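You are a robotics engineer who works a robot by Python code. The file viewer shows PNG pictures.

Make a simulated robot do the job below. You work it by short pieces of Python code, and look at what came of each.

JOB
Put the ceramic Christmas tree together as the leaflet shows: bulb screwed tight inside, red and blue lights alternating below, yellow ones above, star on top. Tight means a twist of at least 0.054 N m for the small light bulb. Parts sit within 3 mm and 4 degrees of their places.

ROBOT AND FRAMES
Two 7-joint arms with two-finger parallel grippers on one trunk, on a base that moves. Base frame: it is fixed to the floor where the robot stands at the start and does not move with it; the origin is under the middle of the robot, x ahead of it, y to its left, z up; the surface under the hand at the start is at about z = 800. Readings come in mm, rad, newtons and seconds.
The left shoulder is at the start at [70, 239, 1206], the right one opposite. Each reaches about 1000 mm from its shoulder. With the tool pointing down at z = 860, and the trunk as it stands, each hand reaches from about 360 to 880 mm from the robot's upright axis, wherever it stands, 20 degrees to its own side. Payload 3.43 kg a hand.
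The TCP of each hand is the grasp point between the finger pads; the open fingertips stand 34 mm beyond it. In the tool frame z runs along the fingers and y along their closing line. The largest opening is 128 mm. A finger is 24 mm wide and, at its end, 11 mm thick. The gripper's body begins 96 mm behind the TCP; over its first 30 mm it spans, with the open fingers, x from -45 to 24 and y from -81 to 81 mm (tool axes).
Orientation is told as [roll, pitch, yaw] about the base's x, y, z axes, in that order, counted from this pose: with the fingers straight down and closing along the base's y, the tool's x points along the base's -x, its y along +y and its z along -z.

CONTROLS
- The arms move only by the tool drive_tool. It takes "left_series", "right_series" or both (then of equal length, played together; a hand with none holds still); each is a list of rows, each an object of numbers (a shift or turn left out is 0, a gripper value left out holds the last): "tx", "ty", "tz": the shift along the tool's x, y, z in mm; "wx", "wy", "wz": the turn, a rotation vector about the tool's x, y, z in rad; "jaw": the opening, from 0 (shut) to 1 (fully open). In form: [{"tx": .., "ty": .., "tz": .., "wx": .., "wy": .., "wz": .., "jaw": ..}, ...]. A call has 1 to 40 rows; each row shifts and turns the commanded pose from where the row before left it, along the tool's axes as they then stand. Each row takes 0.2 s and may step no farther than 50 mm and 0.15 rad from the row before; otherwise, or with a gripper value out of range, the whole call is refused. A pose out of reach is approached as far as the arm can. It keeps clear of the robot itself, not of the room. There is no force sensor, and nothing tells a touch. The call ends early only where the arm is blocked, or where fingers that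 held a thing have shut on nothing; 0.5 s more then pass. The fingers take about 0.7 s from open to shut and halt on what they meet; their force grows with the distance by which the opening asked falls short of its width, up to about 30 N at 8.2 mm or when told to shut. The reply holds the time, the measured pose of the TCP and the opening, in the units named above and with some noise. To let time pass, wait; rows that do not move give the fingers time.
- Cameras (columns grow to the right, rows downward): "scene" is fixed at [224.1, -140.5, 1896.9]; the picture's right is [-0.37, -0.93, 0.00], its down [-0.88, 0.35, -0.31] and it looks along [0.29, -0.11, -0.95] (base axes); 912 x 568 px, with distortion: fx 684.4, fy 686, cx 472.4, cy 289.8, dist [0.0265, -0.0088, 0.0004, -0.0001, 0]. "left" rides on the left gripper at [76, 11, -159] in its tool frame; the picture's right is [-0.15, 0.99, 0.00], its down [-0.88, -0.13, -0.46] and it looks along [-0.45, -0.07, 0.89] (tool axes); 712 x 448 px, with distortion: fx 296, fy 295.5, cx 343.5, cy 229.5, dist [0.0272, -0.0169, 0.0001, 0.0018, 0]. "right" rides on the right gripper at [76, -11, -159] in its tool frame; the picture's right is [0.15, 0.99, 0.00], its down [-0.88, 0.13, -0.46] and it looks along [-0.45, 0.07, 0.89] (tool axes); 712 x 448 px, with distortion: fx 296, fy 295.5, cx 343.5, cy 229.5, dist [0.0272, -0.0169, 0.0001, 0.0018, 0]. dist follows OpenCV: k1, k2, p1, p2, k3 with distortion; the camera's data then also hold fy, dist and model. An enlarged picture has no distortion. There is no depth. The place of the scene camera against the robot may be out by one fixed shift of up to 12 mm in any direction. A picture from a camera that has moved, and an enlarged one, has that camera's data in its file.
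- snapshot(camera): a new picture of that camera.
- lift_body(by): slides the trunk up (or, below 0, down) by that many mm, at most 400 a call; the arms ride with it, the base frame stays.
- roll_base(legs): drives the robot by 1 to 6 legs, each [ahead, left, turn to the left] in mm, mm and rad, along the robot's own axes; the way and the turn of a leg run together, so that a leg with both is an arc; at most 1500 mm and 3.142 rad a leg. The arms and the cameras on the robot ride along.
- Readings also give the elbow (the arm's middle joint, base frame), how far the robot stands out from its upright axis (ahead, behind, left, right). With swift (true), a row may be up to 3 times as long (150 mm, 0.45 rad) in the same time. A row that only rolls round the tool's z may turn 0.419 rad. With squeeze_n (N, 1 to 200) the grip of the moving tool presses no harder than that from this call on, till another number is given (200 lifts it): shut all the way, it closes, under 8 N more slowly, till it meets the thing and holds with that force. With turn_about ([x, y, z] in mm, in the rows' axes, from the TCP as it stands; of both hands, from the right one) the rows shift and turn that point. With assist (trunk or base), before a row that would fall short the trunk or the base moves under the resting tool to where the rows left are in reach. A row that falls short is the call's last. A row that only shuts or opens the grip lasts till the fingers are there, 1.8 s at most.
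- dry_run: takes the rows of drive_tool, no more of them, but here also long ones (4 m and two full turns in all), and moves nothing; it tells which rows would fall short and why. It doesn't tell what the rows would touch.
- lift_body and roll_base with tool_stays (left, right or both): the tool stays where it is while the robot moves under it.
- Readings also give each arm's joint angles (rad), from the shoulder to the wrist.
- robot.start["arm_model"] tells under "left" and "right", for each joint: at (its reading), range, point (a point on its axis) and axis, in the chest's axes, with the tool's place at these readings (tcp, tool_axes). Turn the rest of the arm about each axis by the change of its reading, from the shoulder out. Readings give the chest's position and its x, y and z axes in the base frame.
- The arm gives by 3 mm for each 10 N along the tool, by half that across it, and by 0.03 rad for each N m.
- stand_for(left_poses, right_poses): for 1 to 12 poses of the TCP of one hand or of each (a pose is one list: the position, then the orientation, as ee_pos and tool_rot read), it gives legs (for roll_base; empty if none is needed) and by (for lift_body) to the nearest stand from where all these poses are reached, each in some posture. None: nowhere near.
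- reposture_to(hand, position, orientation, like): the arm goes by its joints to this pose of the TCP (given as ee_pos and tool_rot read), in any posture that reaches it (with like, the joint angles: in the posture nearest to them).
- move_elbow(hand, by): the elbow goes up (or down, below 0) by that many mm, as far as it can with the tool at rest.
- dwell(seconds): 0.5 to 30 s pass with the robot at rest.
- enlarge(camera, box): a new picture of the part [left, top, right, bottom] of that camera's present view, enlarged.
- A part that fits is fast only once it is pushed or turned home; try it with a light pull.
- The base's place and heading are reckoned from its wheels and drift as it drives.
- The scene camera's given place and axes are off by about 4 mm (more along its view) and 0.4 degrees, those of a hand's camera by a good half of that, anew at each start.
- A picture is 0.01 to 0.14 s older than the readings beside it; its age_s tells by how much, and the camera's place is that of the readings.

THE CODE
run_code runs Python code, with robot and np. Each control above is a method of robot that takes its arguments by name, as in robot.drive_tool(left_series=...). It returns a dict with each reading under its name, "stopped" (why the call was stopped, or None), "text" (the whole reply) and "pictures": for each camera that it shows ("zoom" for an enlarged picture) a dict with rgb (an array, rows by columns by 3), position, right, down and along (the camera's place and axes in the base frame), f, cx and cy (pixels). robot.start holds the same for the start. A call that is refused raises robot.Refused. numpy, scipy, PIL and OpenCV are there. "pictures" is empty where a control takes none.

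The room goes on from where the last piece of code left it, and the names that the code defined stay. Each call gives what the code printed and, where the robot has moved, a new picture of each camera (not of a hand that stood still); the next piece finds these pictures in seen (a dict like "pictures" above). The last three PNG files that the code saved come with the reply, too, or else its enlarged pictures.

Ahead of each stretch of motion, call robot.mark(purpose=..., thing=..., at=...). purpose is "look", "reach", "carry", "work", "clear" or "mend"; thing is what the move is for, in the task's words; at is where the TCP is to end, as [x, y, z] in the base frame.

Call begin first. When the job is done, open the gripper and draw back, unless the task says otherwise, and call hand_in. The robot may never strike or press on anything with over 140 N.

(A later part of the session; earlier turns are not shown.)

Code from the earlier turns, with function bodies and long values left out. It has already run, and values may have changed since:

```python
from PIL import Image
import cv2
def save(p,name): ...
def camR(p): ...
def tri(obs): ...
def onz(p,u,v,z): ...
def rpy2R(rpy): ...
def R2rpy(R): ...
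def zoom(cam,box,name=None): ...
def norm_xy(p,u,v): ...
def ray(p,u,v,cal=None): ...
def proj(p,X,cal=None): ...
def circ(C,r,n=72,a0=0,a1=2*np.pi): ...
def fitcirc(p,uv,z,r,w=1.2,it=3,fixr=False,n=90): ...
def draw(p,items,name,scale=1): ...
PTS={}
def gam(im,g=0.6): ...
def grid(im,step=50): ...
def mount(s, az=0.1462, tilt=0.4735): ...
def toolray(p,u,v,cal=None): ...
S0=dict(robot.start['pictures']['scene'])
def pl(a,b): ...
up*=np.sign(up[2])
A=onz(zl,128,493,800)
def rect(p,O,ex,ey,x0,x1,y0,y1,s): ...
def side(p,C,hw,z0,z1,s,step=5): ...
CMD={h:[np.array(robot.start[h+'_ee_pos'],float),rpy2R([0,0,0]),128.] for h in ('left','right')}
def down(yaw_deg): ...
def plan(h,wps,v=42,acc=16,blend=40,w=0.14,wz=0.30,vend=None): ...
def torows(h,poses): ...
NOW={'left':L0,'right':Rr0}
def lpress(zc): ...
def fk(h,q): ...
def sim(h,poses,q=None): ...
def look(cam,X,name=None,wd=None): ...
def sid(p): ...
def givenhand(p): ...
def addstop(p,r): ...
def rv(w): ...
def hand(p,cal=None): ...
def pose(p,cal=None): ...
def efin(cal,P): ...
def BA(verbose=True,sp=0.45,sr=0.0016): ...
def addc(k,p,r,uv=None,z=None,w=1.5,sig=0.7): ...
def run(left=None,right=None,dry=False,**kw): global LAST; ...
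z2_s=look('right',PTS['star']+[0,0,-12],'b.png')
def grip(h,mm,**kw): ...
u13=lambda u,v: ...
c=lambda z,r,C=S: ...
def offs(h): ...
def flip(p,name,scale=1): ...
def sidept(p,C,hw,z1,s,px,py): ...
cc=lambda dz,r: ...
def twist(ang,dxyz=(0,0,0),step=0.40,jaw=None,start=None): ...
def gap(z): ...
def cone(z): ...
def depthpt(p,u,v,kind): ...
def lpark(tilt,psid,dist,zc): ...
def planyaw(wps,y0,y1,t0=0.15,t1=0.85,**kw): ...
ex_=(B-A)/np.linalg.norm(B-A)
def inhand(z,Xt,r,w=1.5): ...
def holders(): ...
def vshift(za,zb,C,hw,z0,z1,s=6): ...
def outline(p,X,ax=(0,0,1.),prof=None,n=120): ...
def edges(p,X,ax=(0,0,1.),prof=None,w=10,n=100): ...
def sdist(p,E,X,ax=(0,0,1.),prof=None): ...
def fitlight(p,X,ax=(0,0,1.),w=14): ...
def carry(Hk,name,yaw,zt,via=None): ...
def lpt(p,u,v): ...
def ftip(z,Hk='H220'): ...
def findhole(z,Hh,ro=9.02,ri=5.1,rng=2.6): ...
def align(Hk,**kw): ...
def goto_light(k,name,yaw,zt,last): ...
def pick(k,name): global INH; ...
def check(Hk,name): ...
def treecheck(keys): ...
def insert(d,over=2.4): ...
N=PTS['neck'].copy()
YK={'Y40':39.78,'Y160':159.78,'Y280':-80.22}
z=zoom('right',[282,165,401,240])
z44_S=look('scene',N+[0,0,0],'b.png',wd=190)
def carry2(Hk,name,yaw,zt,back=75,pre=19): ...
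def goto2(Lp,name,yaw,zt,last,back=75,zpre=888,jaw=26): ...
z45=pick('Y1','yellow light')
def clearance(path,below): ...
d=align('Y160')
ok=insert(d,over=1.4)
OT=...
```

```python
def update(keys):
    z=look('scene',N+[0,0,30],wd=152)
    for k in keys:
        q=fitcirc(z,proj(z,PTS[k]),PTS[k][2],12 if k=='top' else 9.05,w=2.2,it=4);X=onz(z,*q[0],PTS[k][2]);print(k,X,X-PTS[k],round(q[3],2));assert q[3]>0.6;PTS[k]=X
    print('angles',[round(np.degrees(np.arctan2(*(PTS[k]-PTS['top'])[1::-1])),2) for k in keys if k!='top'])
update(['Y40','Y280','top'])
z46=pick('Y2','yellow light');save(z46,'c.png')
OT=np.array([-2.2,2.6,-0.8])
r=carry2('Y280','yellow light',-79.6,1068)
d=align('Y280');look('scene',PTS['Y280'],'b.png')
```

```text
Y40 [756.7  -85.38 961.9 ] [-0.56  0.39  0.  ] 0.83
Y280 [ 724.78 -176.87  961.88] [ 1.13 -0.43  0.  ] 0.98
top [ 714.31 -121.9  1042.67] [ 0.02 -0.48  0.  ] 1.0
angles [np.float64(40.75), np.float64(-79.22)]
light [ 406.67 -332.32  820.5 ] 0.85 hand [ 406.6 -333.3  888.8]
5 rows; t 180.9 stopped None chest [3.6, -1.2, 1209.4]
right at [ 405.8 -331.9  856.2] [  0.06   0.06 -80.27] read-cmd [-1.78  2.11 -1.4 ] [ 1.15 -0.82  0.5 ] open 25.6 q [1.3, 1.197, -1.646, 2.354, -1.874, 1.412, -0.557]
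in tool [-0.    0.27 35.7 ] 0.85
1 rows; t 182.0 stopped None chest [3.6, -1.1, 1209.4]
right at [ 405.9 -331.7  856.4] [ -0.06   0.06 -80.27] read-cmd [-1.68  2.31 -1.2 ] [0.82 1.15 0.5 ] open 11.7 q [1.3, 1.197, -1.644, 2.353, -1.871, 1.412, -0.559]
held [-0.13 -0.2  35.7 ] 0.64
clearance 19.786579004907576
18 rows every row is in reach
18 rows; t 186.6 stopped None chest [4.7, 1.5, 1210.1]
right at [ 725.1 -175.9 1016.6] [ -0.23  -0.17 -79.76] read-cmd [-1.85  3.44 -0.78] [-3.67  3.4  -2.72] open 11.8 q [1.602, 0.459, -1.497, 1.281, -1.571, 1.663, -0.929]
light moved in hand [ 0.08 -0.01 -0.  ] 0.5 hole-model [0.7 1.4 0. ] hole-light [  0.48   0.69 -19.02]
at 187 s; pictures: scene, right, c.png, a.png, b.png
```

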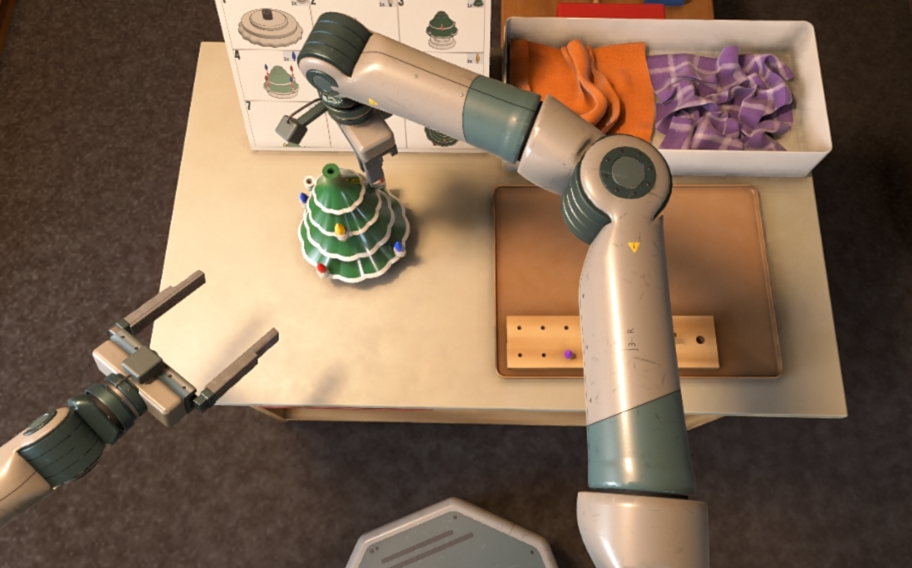

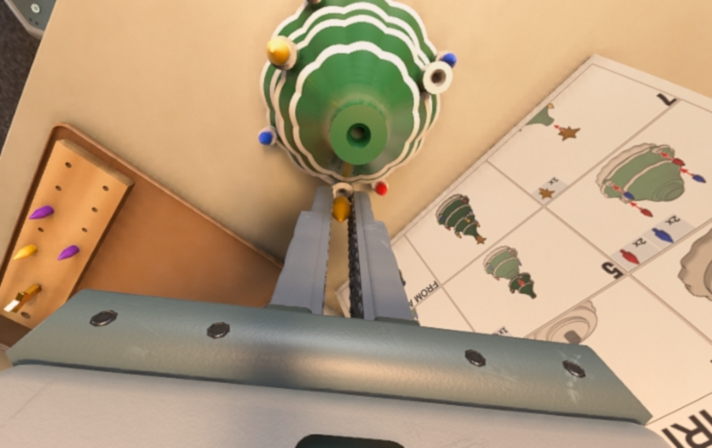

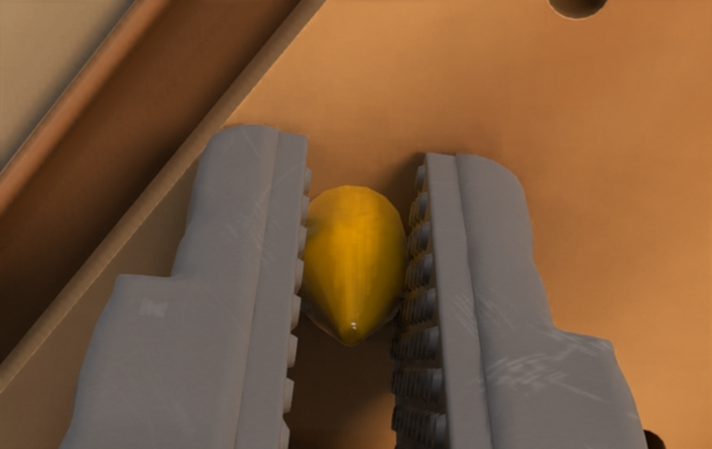

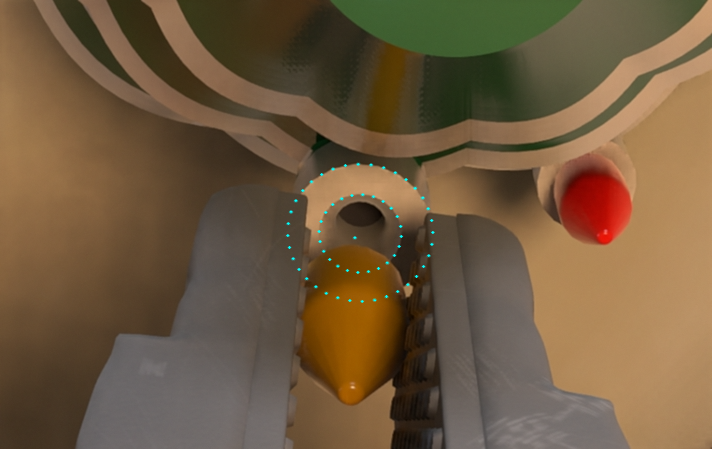

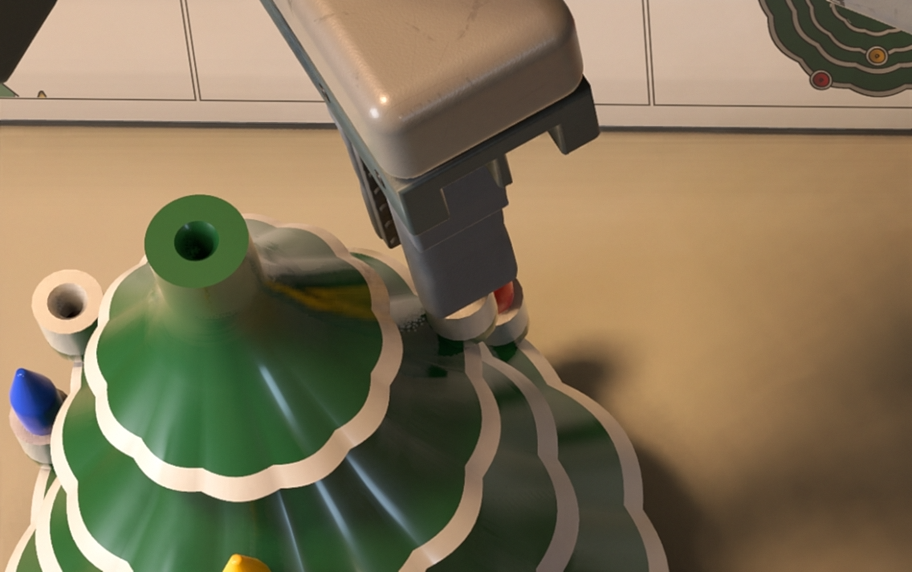

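```python
d[:2]=[0.3,1.3]
ok=insert(d,over=1.3);zoom('right',[282,155,401,230],'b.png')
if ok:
    OT=np.array([-1.8,2.5,-0.9])
    r=goto2(PTS['Y3'],'yellow light',-139.6,1066,'yellow light')
    look('scene',PTS['Y280'],'c.png');look('right',PTS['Y3']+[0,0,-12],'a.png');update(['Y40','top'])
```

```text
7 rows; t 188.3 stopped None chest [4.5, 1.6, 1210.1]
right at [ 725.  -176.3  998.6] [ -0.23  -0.17 -79.76] read-cmd [-2.25  1.74  1.54] [-3.67  3.4  -2.72] open 11.8 q [1.578, 0.459, -1.506, 1.285, -1.587, 1.639, -0.927]
went -18.0 expected -19.0
1 rows; t 188.9 stopped None chest [4.7, 1.5, 1210.1]
right at [ 724.9 -175.9  996.1] [ -0.23  -0.17 -79.76] read-cmd [-2.35  2.14 -0.96] [-3.67  3.4  -2.72] open 25.9 q [1.576, 0.459, -1.506, 1.285, -1.588, 1.639, -0.927]
clearance 25.9171827394433
19 rows every row is in reach
19 rows; t 193.7 stopped None chest [2.1, -0.7, 1209.0]
right at [ 364.1 -439.4  889.8] [  -0.06    0.06 -139.52] read-cmd [-1.65  1.53  0.9 ] [ 1.41 -0.11  1.48] open 25.9 q [1.332, 1.531, -1.611, 2.36, -1.778, 1.379, 0.143]
Y40 [756.98 -86.16 961.9 ] [ 0.27 -0.78  0.  ] 0.82
top [ 714.22 -122.3  1042.67] [-0.09 -0.4   0.  ] 1.0
angles [np.float64(40.21)]
at 194 s; pictures: scene, right, b.png, c.png, a.png
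```

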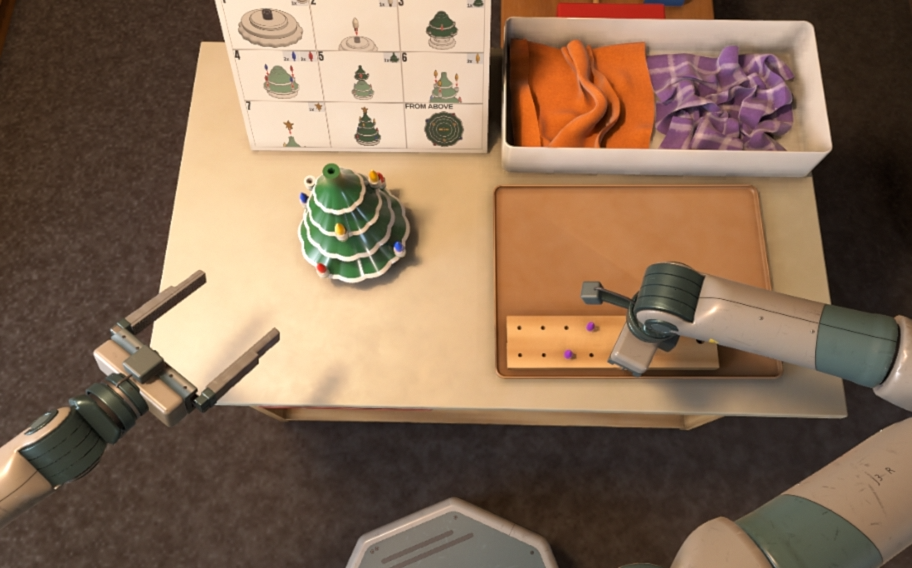

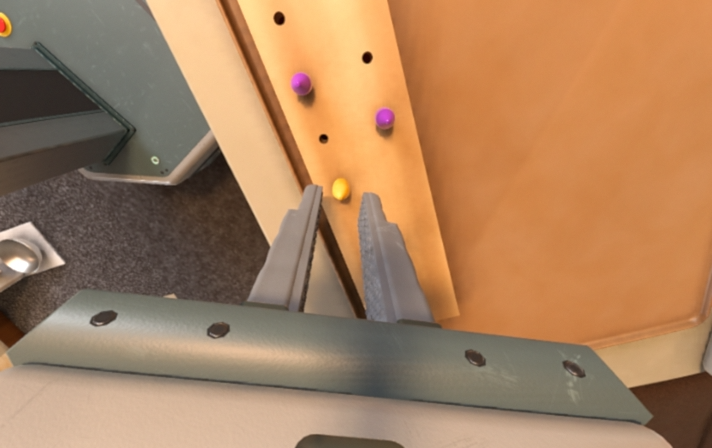

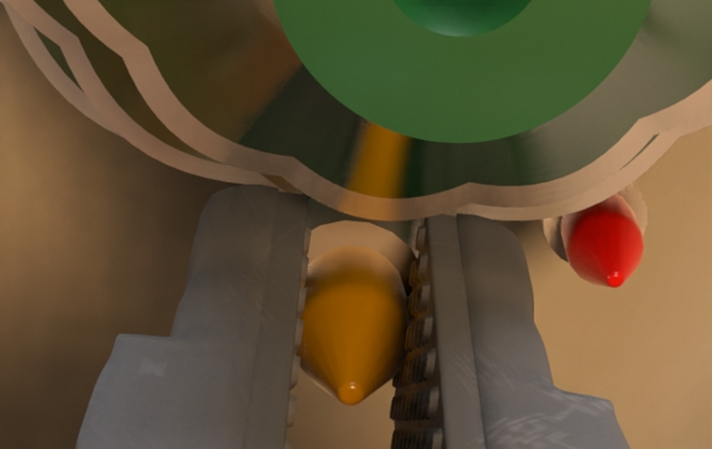

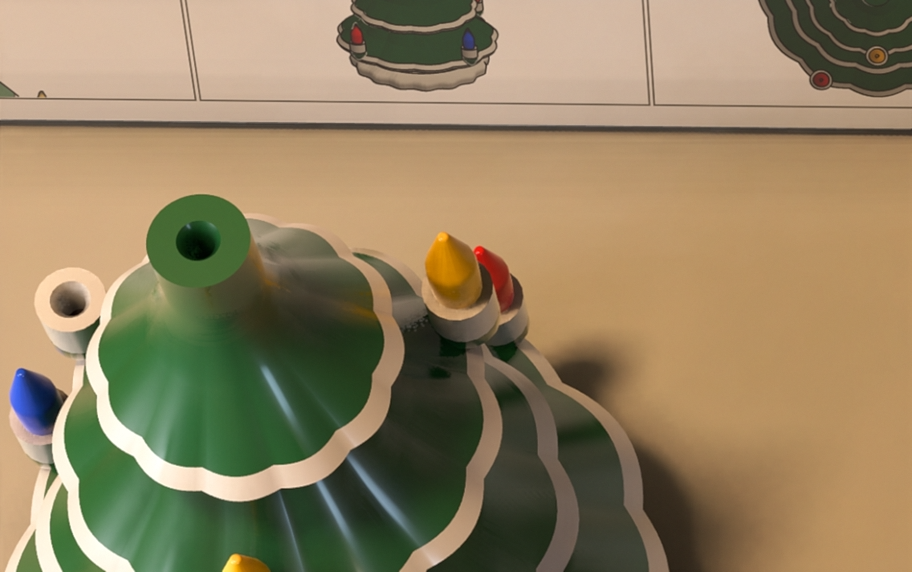

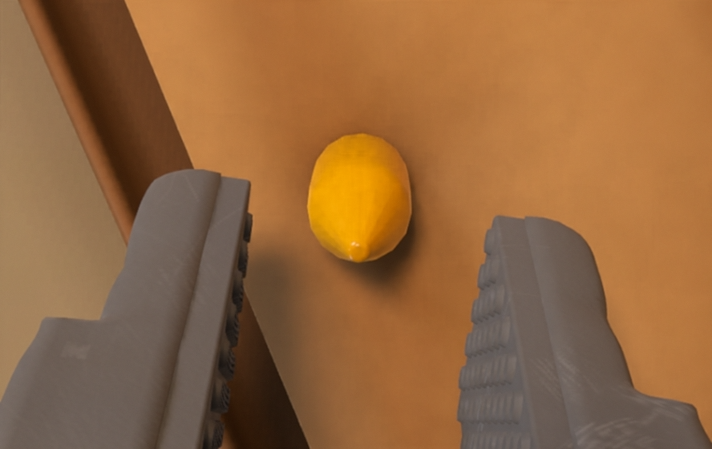

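```python
def shift_since(za,X,hw=16):
    zb=look('scene',X);im=[cv2.cvtColor(rect(z,np.array(X,float),np.array([1.,0,0]),np.array([0,1.,0]),-hw,hw,-hw,hw,6),cv2.COLOR_RGB2GRAY).astype(np.float32) for z in (za,zb)]
    (dx,dy),_=cv2.phaseCorrelate(*im,cv2.createHanningWindow(im[0].shape[::-1],cv2.CV_32F));return np.array([dx,-dy])/6
for k in ('H220','H130'): print(k,shift_since(z44_S,PTS[k]) if k=='H220' else '', onz((z:=look('scene',PTS[k])),*fitcirc(z,proj(z,PTS[k]),PTS[k][2],9.05,w=1.2,fixr=True)[0],PTS[k][2])-PTS[k])
z47=pick('Y3','yellow light');save(z47,'c.png')
OT=np.array([-2.3,2.6,-1.2])
r=carry2('Y40','yellow light',-139.9,1116,back=120)
d=align('Y40');check('Y40','b.png')
```

```text
H220 [-0.01 -0.06] [0.12 0.11 0.  ]
H130  [ 0.12 -0.1   0.  ]
light [ 365.24 -437.96  820.5 ] 0.78 hand [ 364.1 -439.4  889.8]
5 rows; t 195.1 stopped None chest [2.2, -0.6, 1209.0]
right at [ 365.8 -437.9  855.4] [  -0.06    0.06 -139.46] read-cmd [-1.09  1.59 -1.2 ] [ 1.41 -0.11  2.48] open 25.9 q [1.267, 1.497, -1.648, 2.334, -1.857, 1.312, 0.166]
in tool [-0.94  0.46 34.9 ] 0.8
1 rows; t 196.2 stopped None chest [2.1, -0.5, 1209.0]
right at [ 365.8 -438.1  855.8] [  -0.11    0.06 -139.52] read-cmd [-1.09  1.39 -0.8 ] [2.17 0.54 1.48] open 11.7 q [1.267, 1.497, -1.646, 2.332, -1.852, 1.312, 0.162]
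held [-0.82 -0.14 34.9 ] 0.58
clearance 17.772549787729947
23 rows every row is in reach
23 rows; t 202.0 stopped None chest [6.0, 1.2, 1208.2]
right at [ 757.3  -86.6 1016.2] [   0.      0.11 -140.09] read-cmd [-2.6   1.63 -0.8 ] [ 1.29 -1.53 -3.28] open 11.7 q [1.618, 0.23, -1.522, 1.028, -1.566, 1.641, 0.101]
light moved in hand [ 0.19 -0.21  0.  ] 0.57 hole-model [0.5 0.8 0. ] hole-light [  0.75   1.72 -19.4 ]
at 202 s; pictures: scene, right, c.png, a.png, b.png
```

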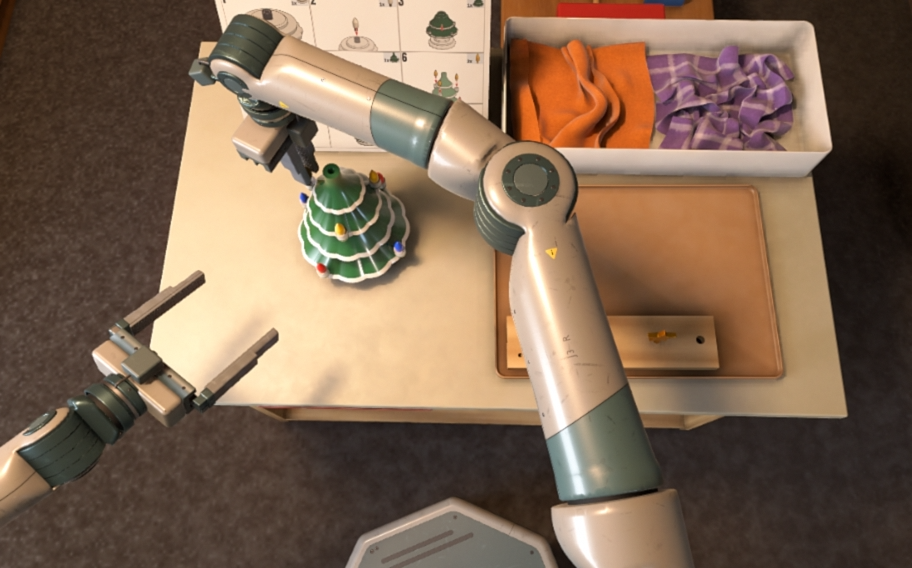

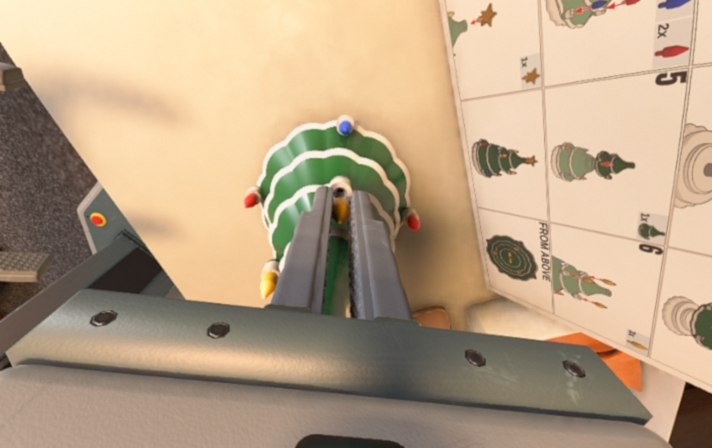

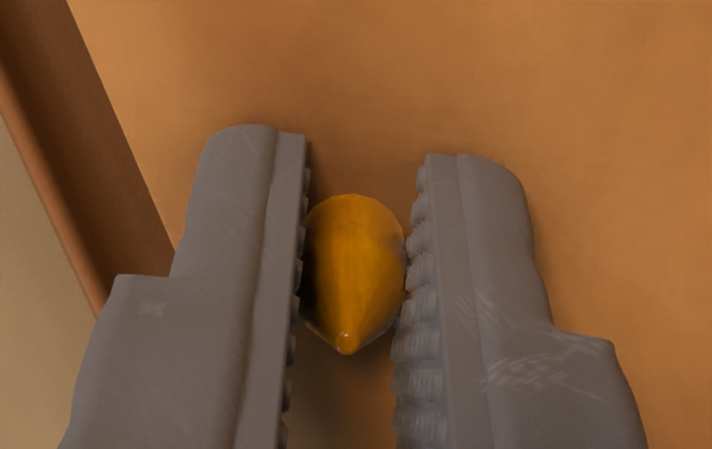

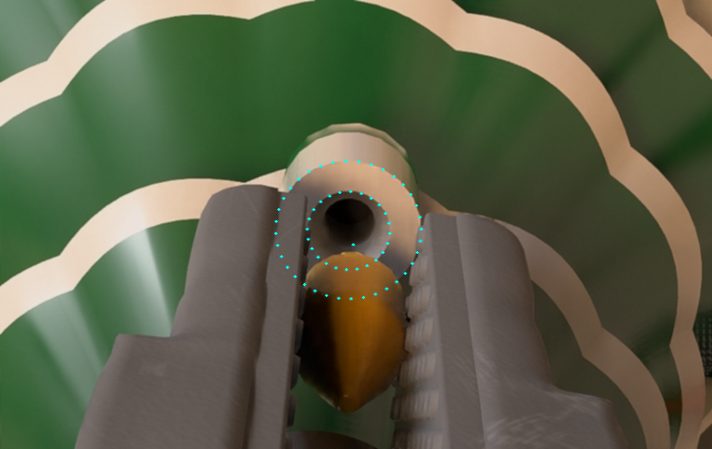

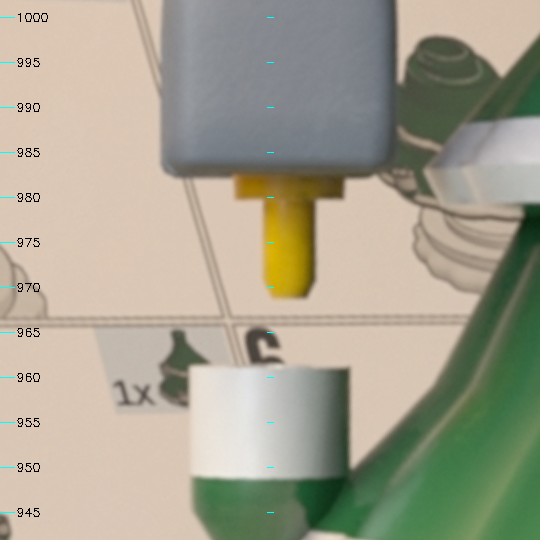

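```python
d=np.array([1.1,2.6,-18.7])
ok=insert(d,over=1.3);check('Y40','b.png')
St=PTS['star'].copy()
if ok:
    OT=np.array([-1.7,2.0,-0.3])
    r=goto2(St,'star',-111.6,1102,'yellow light',back=115,zpre=912,jaw=26)
    z48_R=look('right',St+[0,0,-20],'a.png');update(['top'])
    a=np.radians(-111.6);es=np.array([np.cos(a),np.sin(a),0]);ns=np.array([-np.sin(a),np.cos(a),0])
    im=rect(z2_s,St*[1,1,0]-3.5*ns,es,np.array([0,0,1.]),-30,30,805,875,8)
    zf4=zoom('scene',[265,100,335,150]);x,y=lpt(S0,318,106);b=rect(zf4,A,ex_,up,x-14,x+14,y-14,y+14,20)
    Image.fromarray(np.hstack([gam(im,.7),b[:560]])).save('c.png')
```

```text
7 rows; t 203.7 stopped None chest [6.0, 1.4, 1208.2]
right at [759.4 -83.1 996.7] [   0.      0.11 -140.2 ] read-cmd [-1.6   2.53 -0.3 ] [ 1.28 -1.53 -5.28] open 11.7 q [1.593, 0.225, -1.531, 1.021, -1.578, 1.616, 0.099]
went -19.5 expected -18.7
1 rows; t 204.8 stopped None chest [6.1, 1.3, 1208.2]
right at [759.1 -84.3 996.3] [   0.     0.  -140.2] read-cmd [-1.9   1.33 -0.7 ] [ 0.    0.   -5.28] open 25.6 q [1.593, 0.225, -1.531, 1.021, -1.578, 1.616, 0.099]
clearance 19.8179118915217
22 rows every row is in reach
22 rows; t 210.4 stopped None chest [2.4, -2.0, 1208.0]
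right at [ 360.3 -509.5  911.7] [   0.      0.17 -111.73] read-cmd [-3.22  3.24 -0.6 ] [ 2.79 -1.11 -2.21] open 25.6 q [1.389, 1.656, -1.59, 2.246, -1.684, 1.403, -0.592]
top [ 714.44 -122.13 1042.67] [0.22 0.18 0.  ] 1.0
angles []
at 210 s; pictures: scene, right, b.png, a.png, c.png
```

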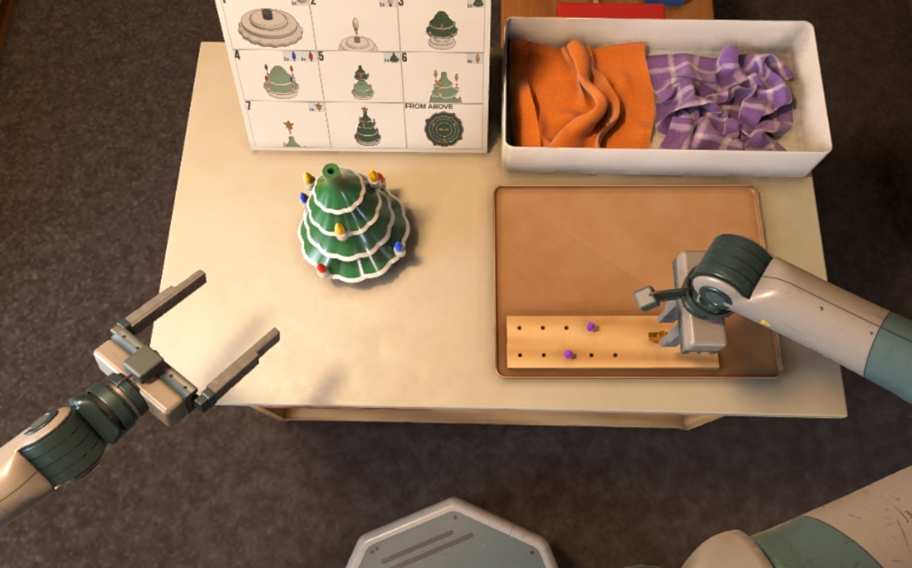

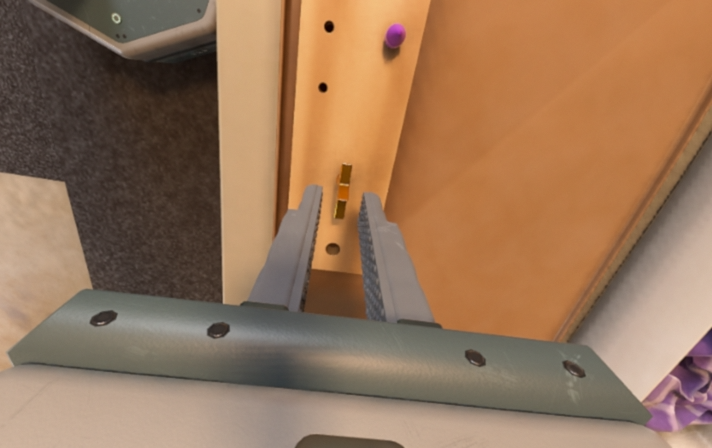

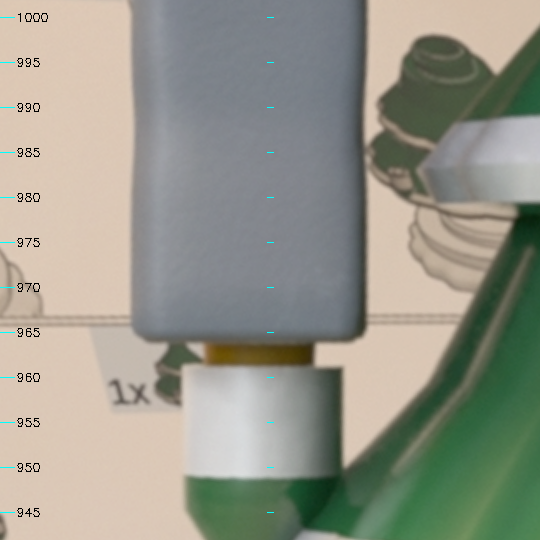

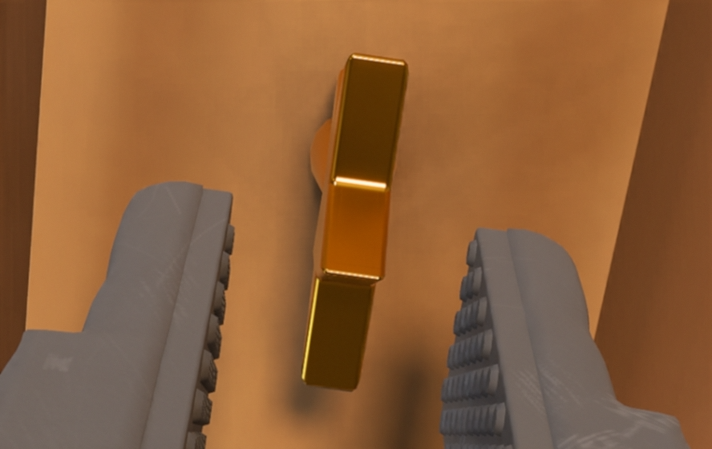

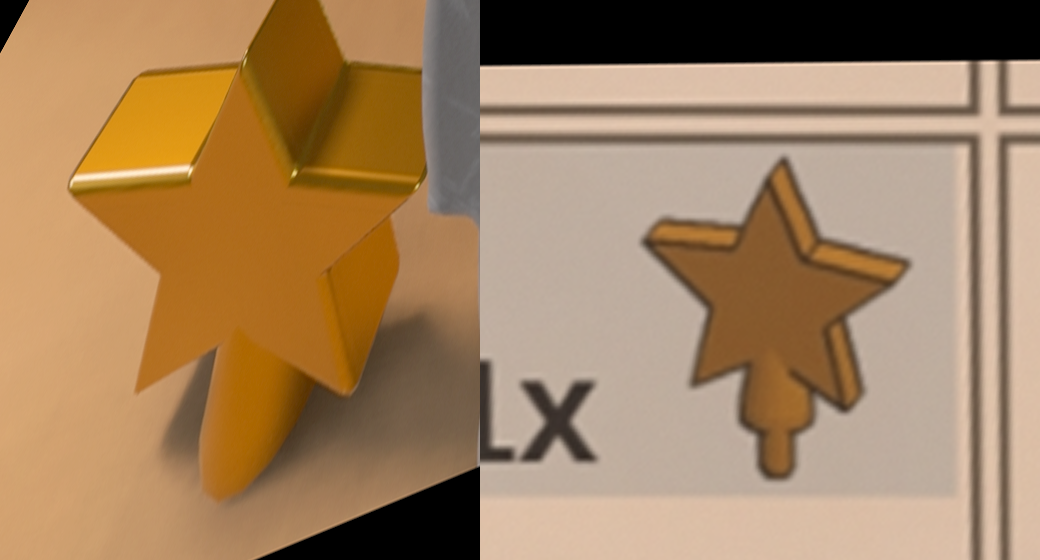

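```python
def upper_yaw():
    z=look('scene',N+[0,0,30]);out=[]
    for k,a in YK.items():
        X=np.r_[PTS['top'][:2]+55.9*np.array([np.cos(np.radians(a+.7)),np.sin(np.radians(a+.7))]),961.9];q=fitcirc(z,proj(z,X),X[2],9.05,w=1.5,it=4,fixr=True);Y=onz(z,*q[0],X[2]);PTS[k]=Y
        out.append(np.degrees(np.arctan2(*(Y-PTS['top'])[1::-1]))-a);print(k,Y,round(q[3],2),round(out[-1],2))
    return np.mean(out)
dU=upper_yaw();print('upper tier turn off',dU)
tp=onz(z48_R,351,278,868.5);a1=onz(z48_R,379,58,853.3);a2=onz(z48_R,330,387,853.3);t,R=hand(z48_R)
ang=np.degrees(np.arctan2(*(a2-a1)[1::-1]));print(tp,(a1+a2)/2,ang,np.linalg.norm(a2-a1),t)
X=(tp+a1+a2)/3;assert np.linalg.norm((X-t)[:2])<4 and abs(ang+111.7)<2
p,Rc,j=CMD['right'];d=np.r_[X[:2],874.3]-t
r=run(right=plan('right',[(p+d*[1,1,0.4],None),(p+d,None)],v=14,acc=8,vend=4,blend=8))
z49=zoom('right',[282,170,401,245],'b.png')
r=grip('right',0,squeeze_n=20)
z50=zoom('right',[282,170,401,245],'a.png')
```

```text
Y40 [757.17 -85.93 961.9 ] 0.53 0.48
Y160 [ 661.97 -103.08  961.9 ] 0.67 0.26
Y280 [ 724.44 -177.02  961.9 ] 0.72 0.55
upper tier turn off 0.4314672214048538
[ 361.42 -509.81  868.5 ] [ 361.82 -509.29  853.3 ] -111.51887245513726 43.98072650066902 [ 360.3 -509.5  911.7]
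6 rows; t 212.0 stopped None chest [2.4, -2.0, 1208.0]
right at [ 362.5 -508.5  875.6] [   0.      0.17 -111.73] read-cmd [-2.41  4.2   0.7 ] [ 2.79 -1.11 -2.21] open 25.6 q [1.323, 1.632, -1.639, 2.22, -1.754, 1.309, -0.578]
1 rows; t 213.3 stopped None chest [2.5, -2.1, 1208.0]
right at [ 362.7 -508.5  875.9] [  -0.29    0.23 -111.9 ] read-cmd [-2.21  4.2   1.  ] [ 5.57  3.16 -5.2 ] open 7.7 q [1.323, 1.63, -1.637, 2.217, -1.749, 1.311, -0.581]
at 213 s; pictures: scene, right, b.png, a.png
```

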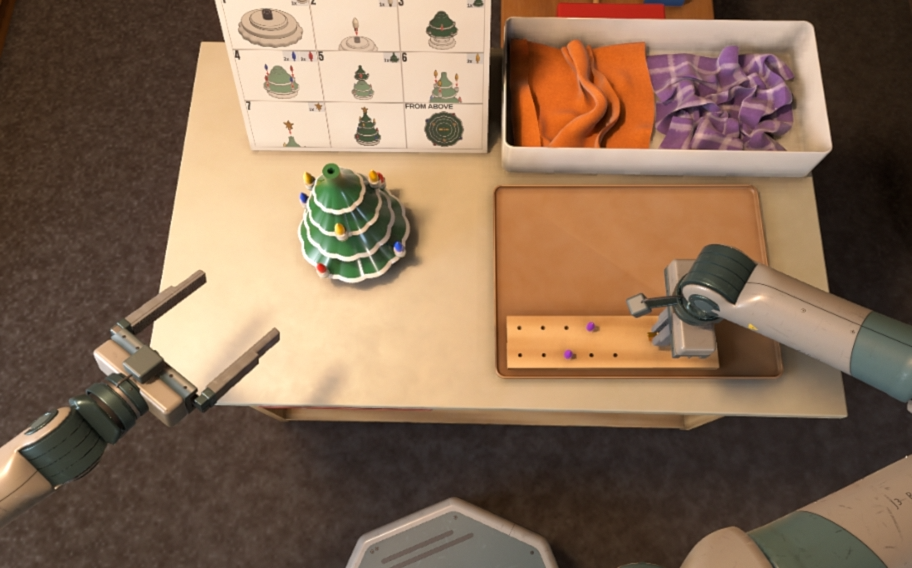

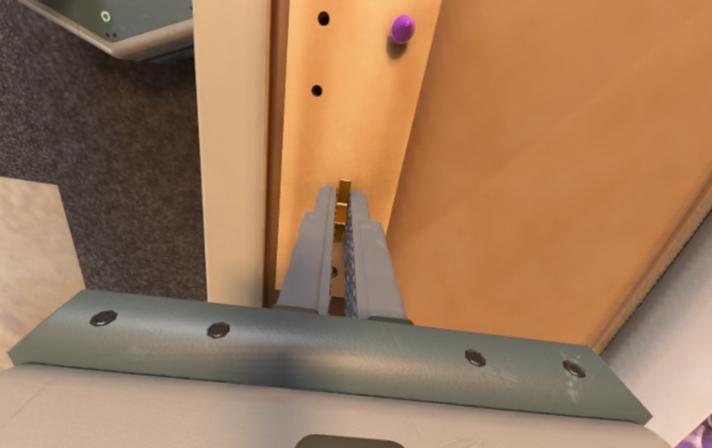

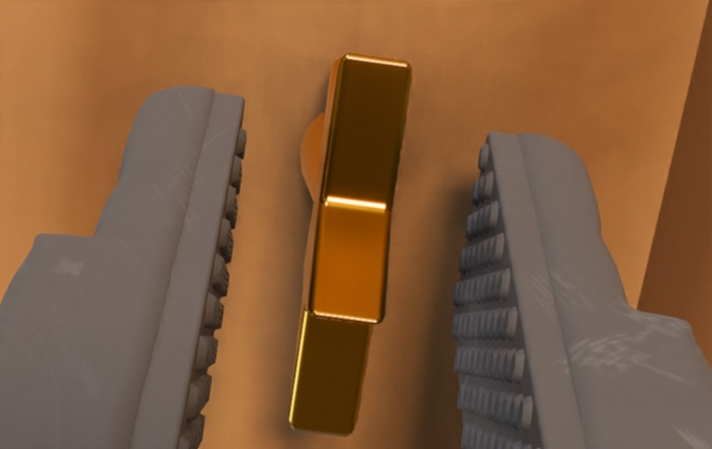

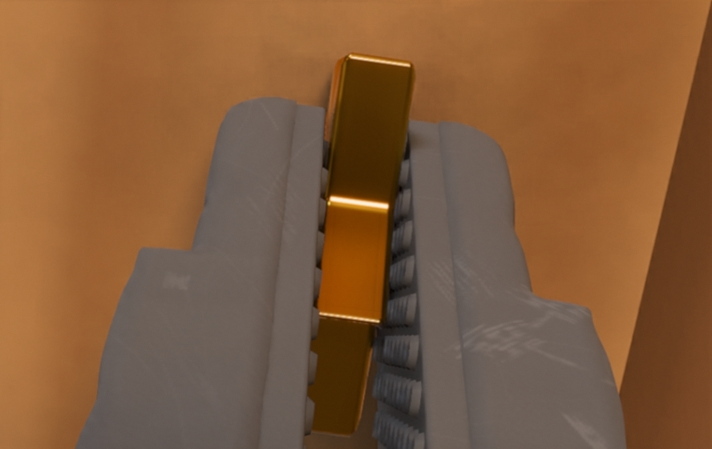

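```python
t,R=hand(z50);tp=onz(z50,347,322,868.5);a1=onz(z50,380,58,853.3);a2=onz(z50,326,431,853.3);print(R.T@(tp-t),R.T@((a1+a2)/2-t))
x=R.T@((tp+a1+a2)/3-t);INH=np.array([x[0],0,55.2])
Hh=PTS['top'];p,Rc,j=CMD['right'];Rg=down(-109.9);G=Hh-Rg@INH;u=(G-p)*[1,1,0];u/=np.linalg.norm(u);OT=np.array([-2.4,2.6,-0.8])
robot.mark(purpose='carry',thing='star',at=G.tolist())
path=plan('right',[(p+[0,0,90],None),(np.r_[G[:2],1140]-OT-70*u,Rg),(np.r_[G[:2],1140]-OT,Rg),(G+[0,0,20]-OT,None)],blend=[50,35,17],acc=10,vend=6);c=clearance(path,68);print('clearance',c);assert c>12
r=run(right=path,dry=True);assert r['text'].startswith('every row')
r=run(right=path)
z51_R=zoom('right',[282,145,401,220]);t,R=hand(z51_R);L=t+R@INH
draw(z51_R,[circ(Hh,12,36),np.r_[L[:2],Hh[2]]],'a.png');print(Hh-L)
z51_L=look('left',Hh+[0,0,15]);Image.fromarray(side(z51_L,Hh,35,1020,1090,11)).save('b.png')
z51_S=look('scene',Hh,'c.png')
```

```text
[-1.26 -0.18  7.4 ] [-0.43  0.04 22.6 ]
clearance 28.9290277307457
22 rows every row is in reach
22 rows; t 218.8 stopped None chest [5.0, 1.0, 1210.2]
right at [ 715.1 -121.7 1118.3] [  -0.23   -0.06 -110.01] read-cmd [-1.98  2.36 -0.37] [ 0.43  4.1  -1.89] open 7.7 q [1.778, 0.353, -1.534, 1.215, -1.424, 1.74, -0.344]
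[ -0.19   0.21 -20.43]
at 219 s; pictures: scene, right, a.png, b.png, c.png
```

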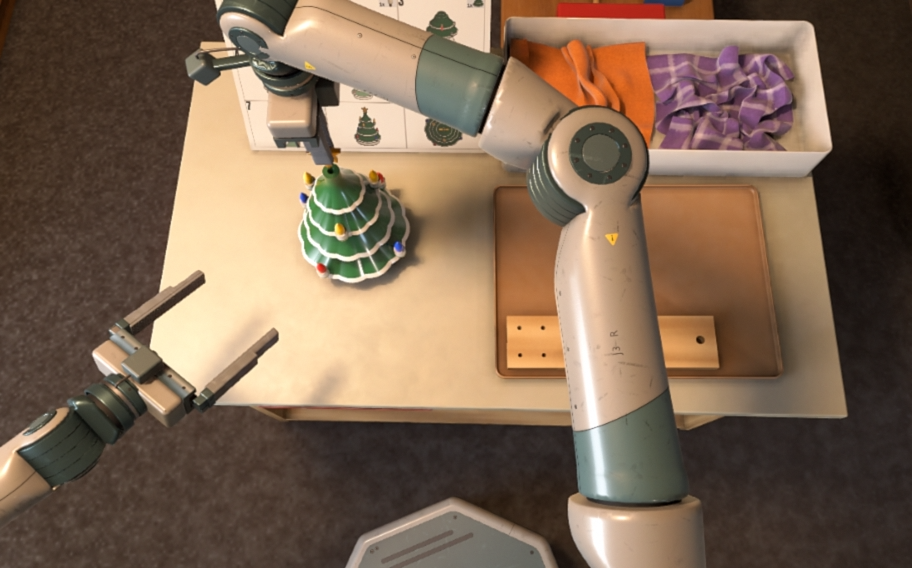

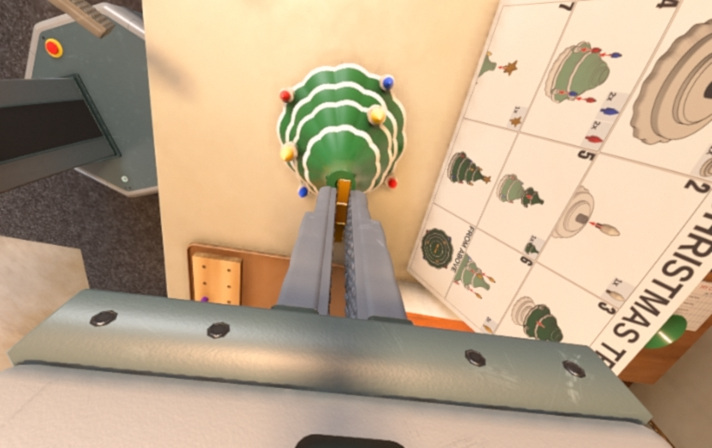

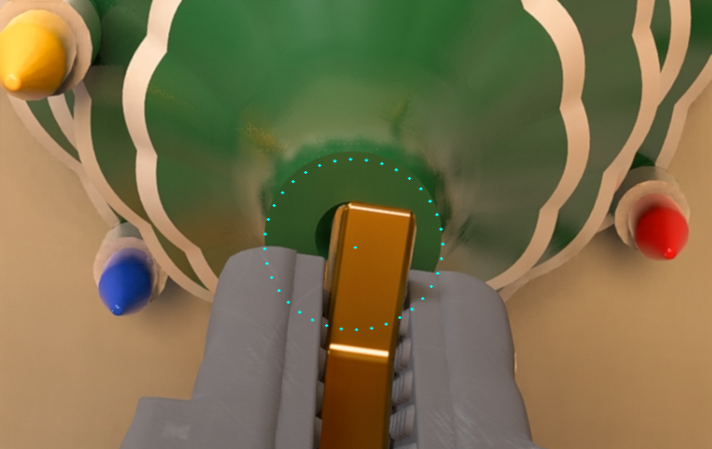

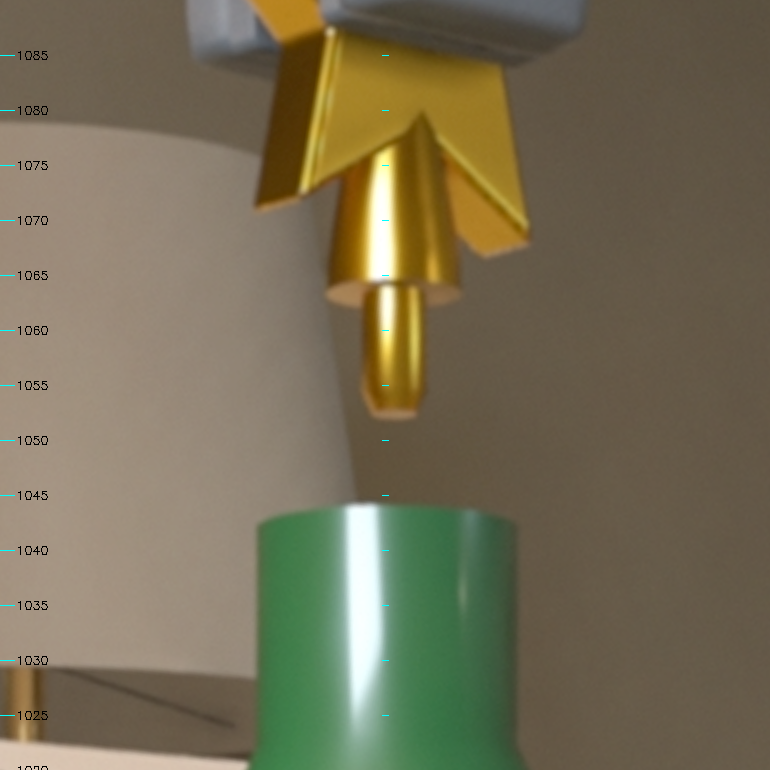

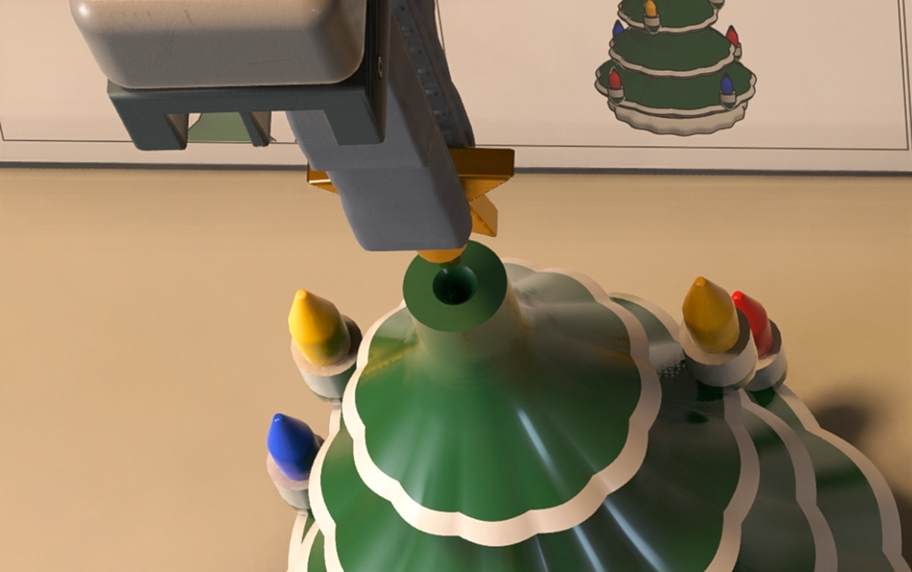

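```python
ok=insert(np.array([0.1,1.6,-21.1]),over=3.4)
z52_L=look('left',Hh+[0,0,15]);Image.fromarray(side(z52_L,Hh,35,1020,1090,11)).save('b.png')
```

```text
7 rows; t 220.4 stopped None chest [4.6, 1.2, 1210.3]
right at [ 715.8 -120.3 1097.1] [   0.06    0.   -109.95] read-cmd [-1.38  2.16  2.93] [-0.34 -0.94 -0.88] open 7.7 q [1.751, 0.36, -1.541, 1.237, -1.443, 1.709, -0.333]
went -21.2 expected -21.1
at 220 s; pictures: scene, right, b.png
```

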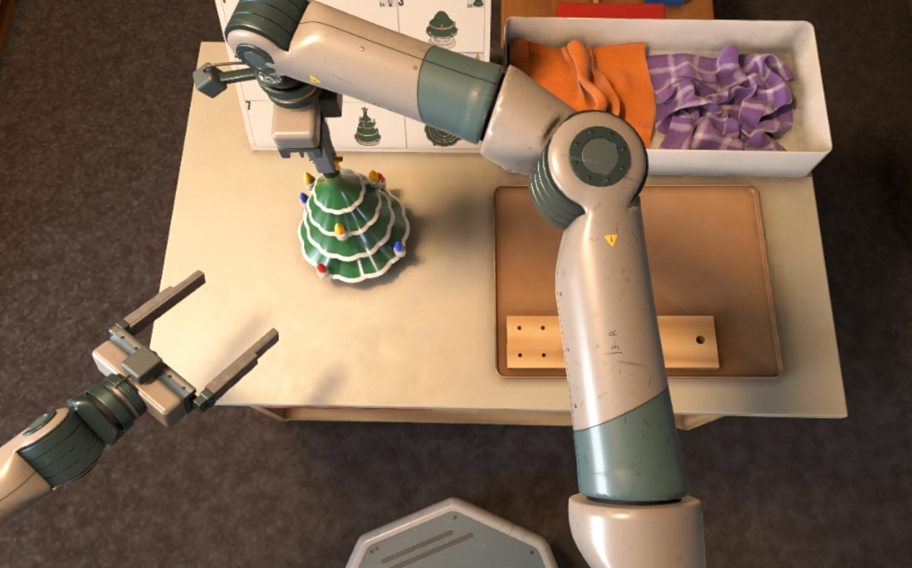

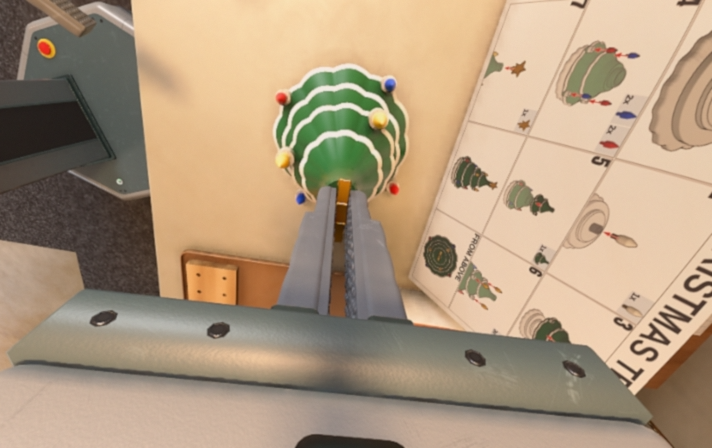

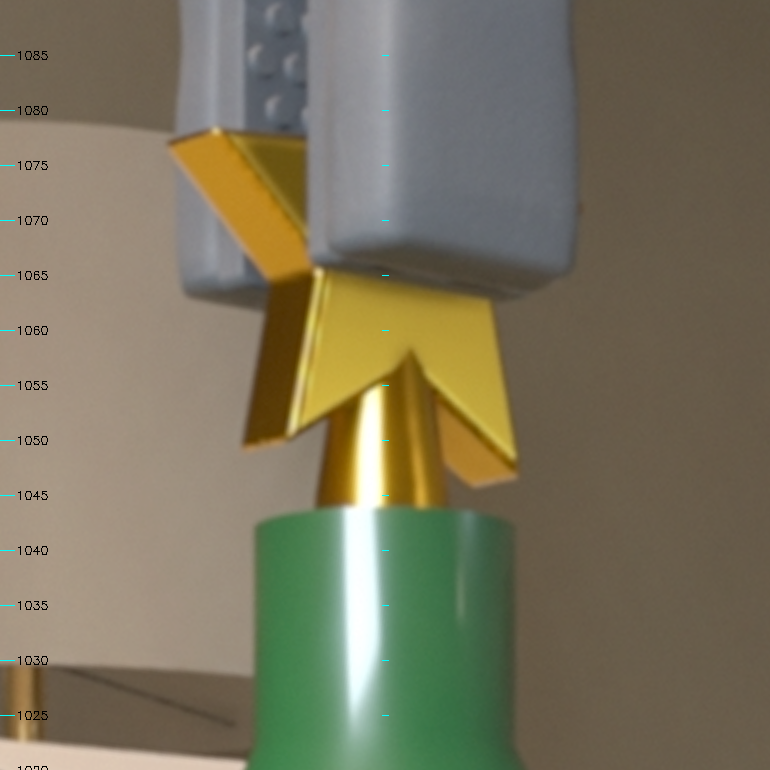

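```python
robot.mark(purpose='clear',thing='star',at=[590.,-340.,1175.])
r=grip('right',40)
z53=zoom('right',[282,170,401,245],'c.png')
p,R,j=CMD['right']
path=plan('right',[([p[0],p[1],1175],None,60),([590,-340,1175],None,128)],blend=32,acc=10,vend=10)
r=run(right=path,dry=True);assert r['text'].startswith('every row')
r=run(right=path)
z54_S=look('scene',N+[0,0,0],'a.png',wd=230)
z54_L=look('left',N+[0,0,-2],wd=380);Image.fromarray(side(z54_L,N,130,775,1110,2.8,step=20)).save('b.png')
```

```text
1 rows; t 221.2 stopped None chest [4.8, 1.0, 1210.2]
right at [ 714.  -119.4 1094.7] [  -0.06   -0.11 -109.95] read-cmd [-3.18  3.06  0.53] [-1.54  1.62 -0.88] open 39.9 q [1.747, 0.36, -1.543, 1.239, -1.445, 1.709, -0.332]
12 rows every row is in reach
12 rows; t 224.8 stopped None chest [4.6, -0.7, 1208.6]
right at [ 588.1 -337.  1174. ] [   0.17   -0.17 -109.84] read-cmd [-1.9  3.  -1. ] [-3.84 -1.8   1.12] open 126.3 q [1.97, 0.897, -1.602, 1.693, -1.29, 1.817, -0.398]
at 225 s; pictures: scene, right, c.png, a.png, b.png
```

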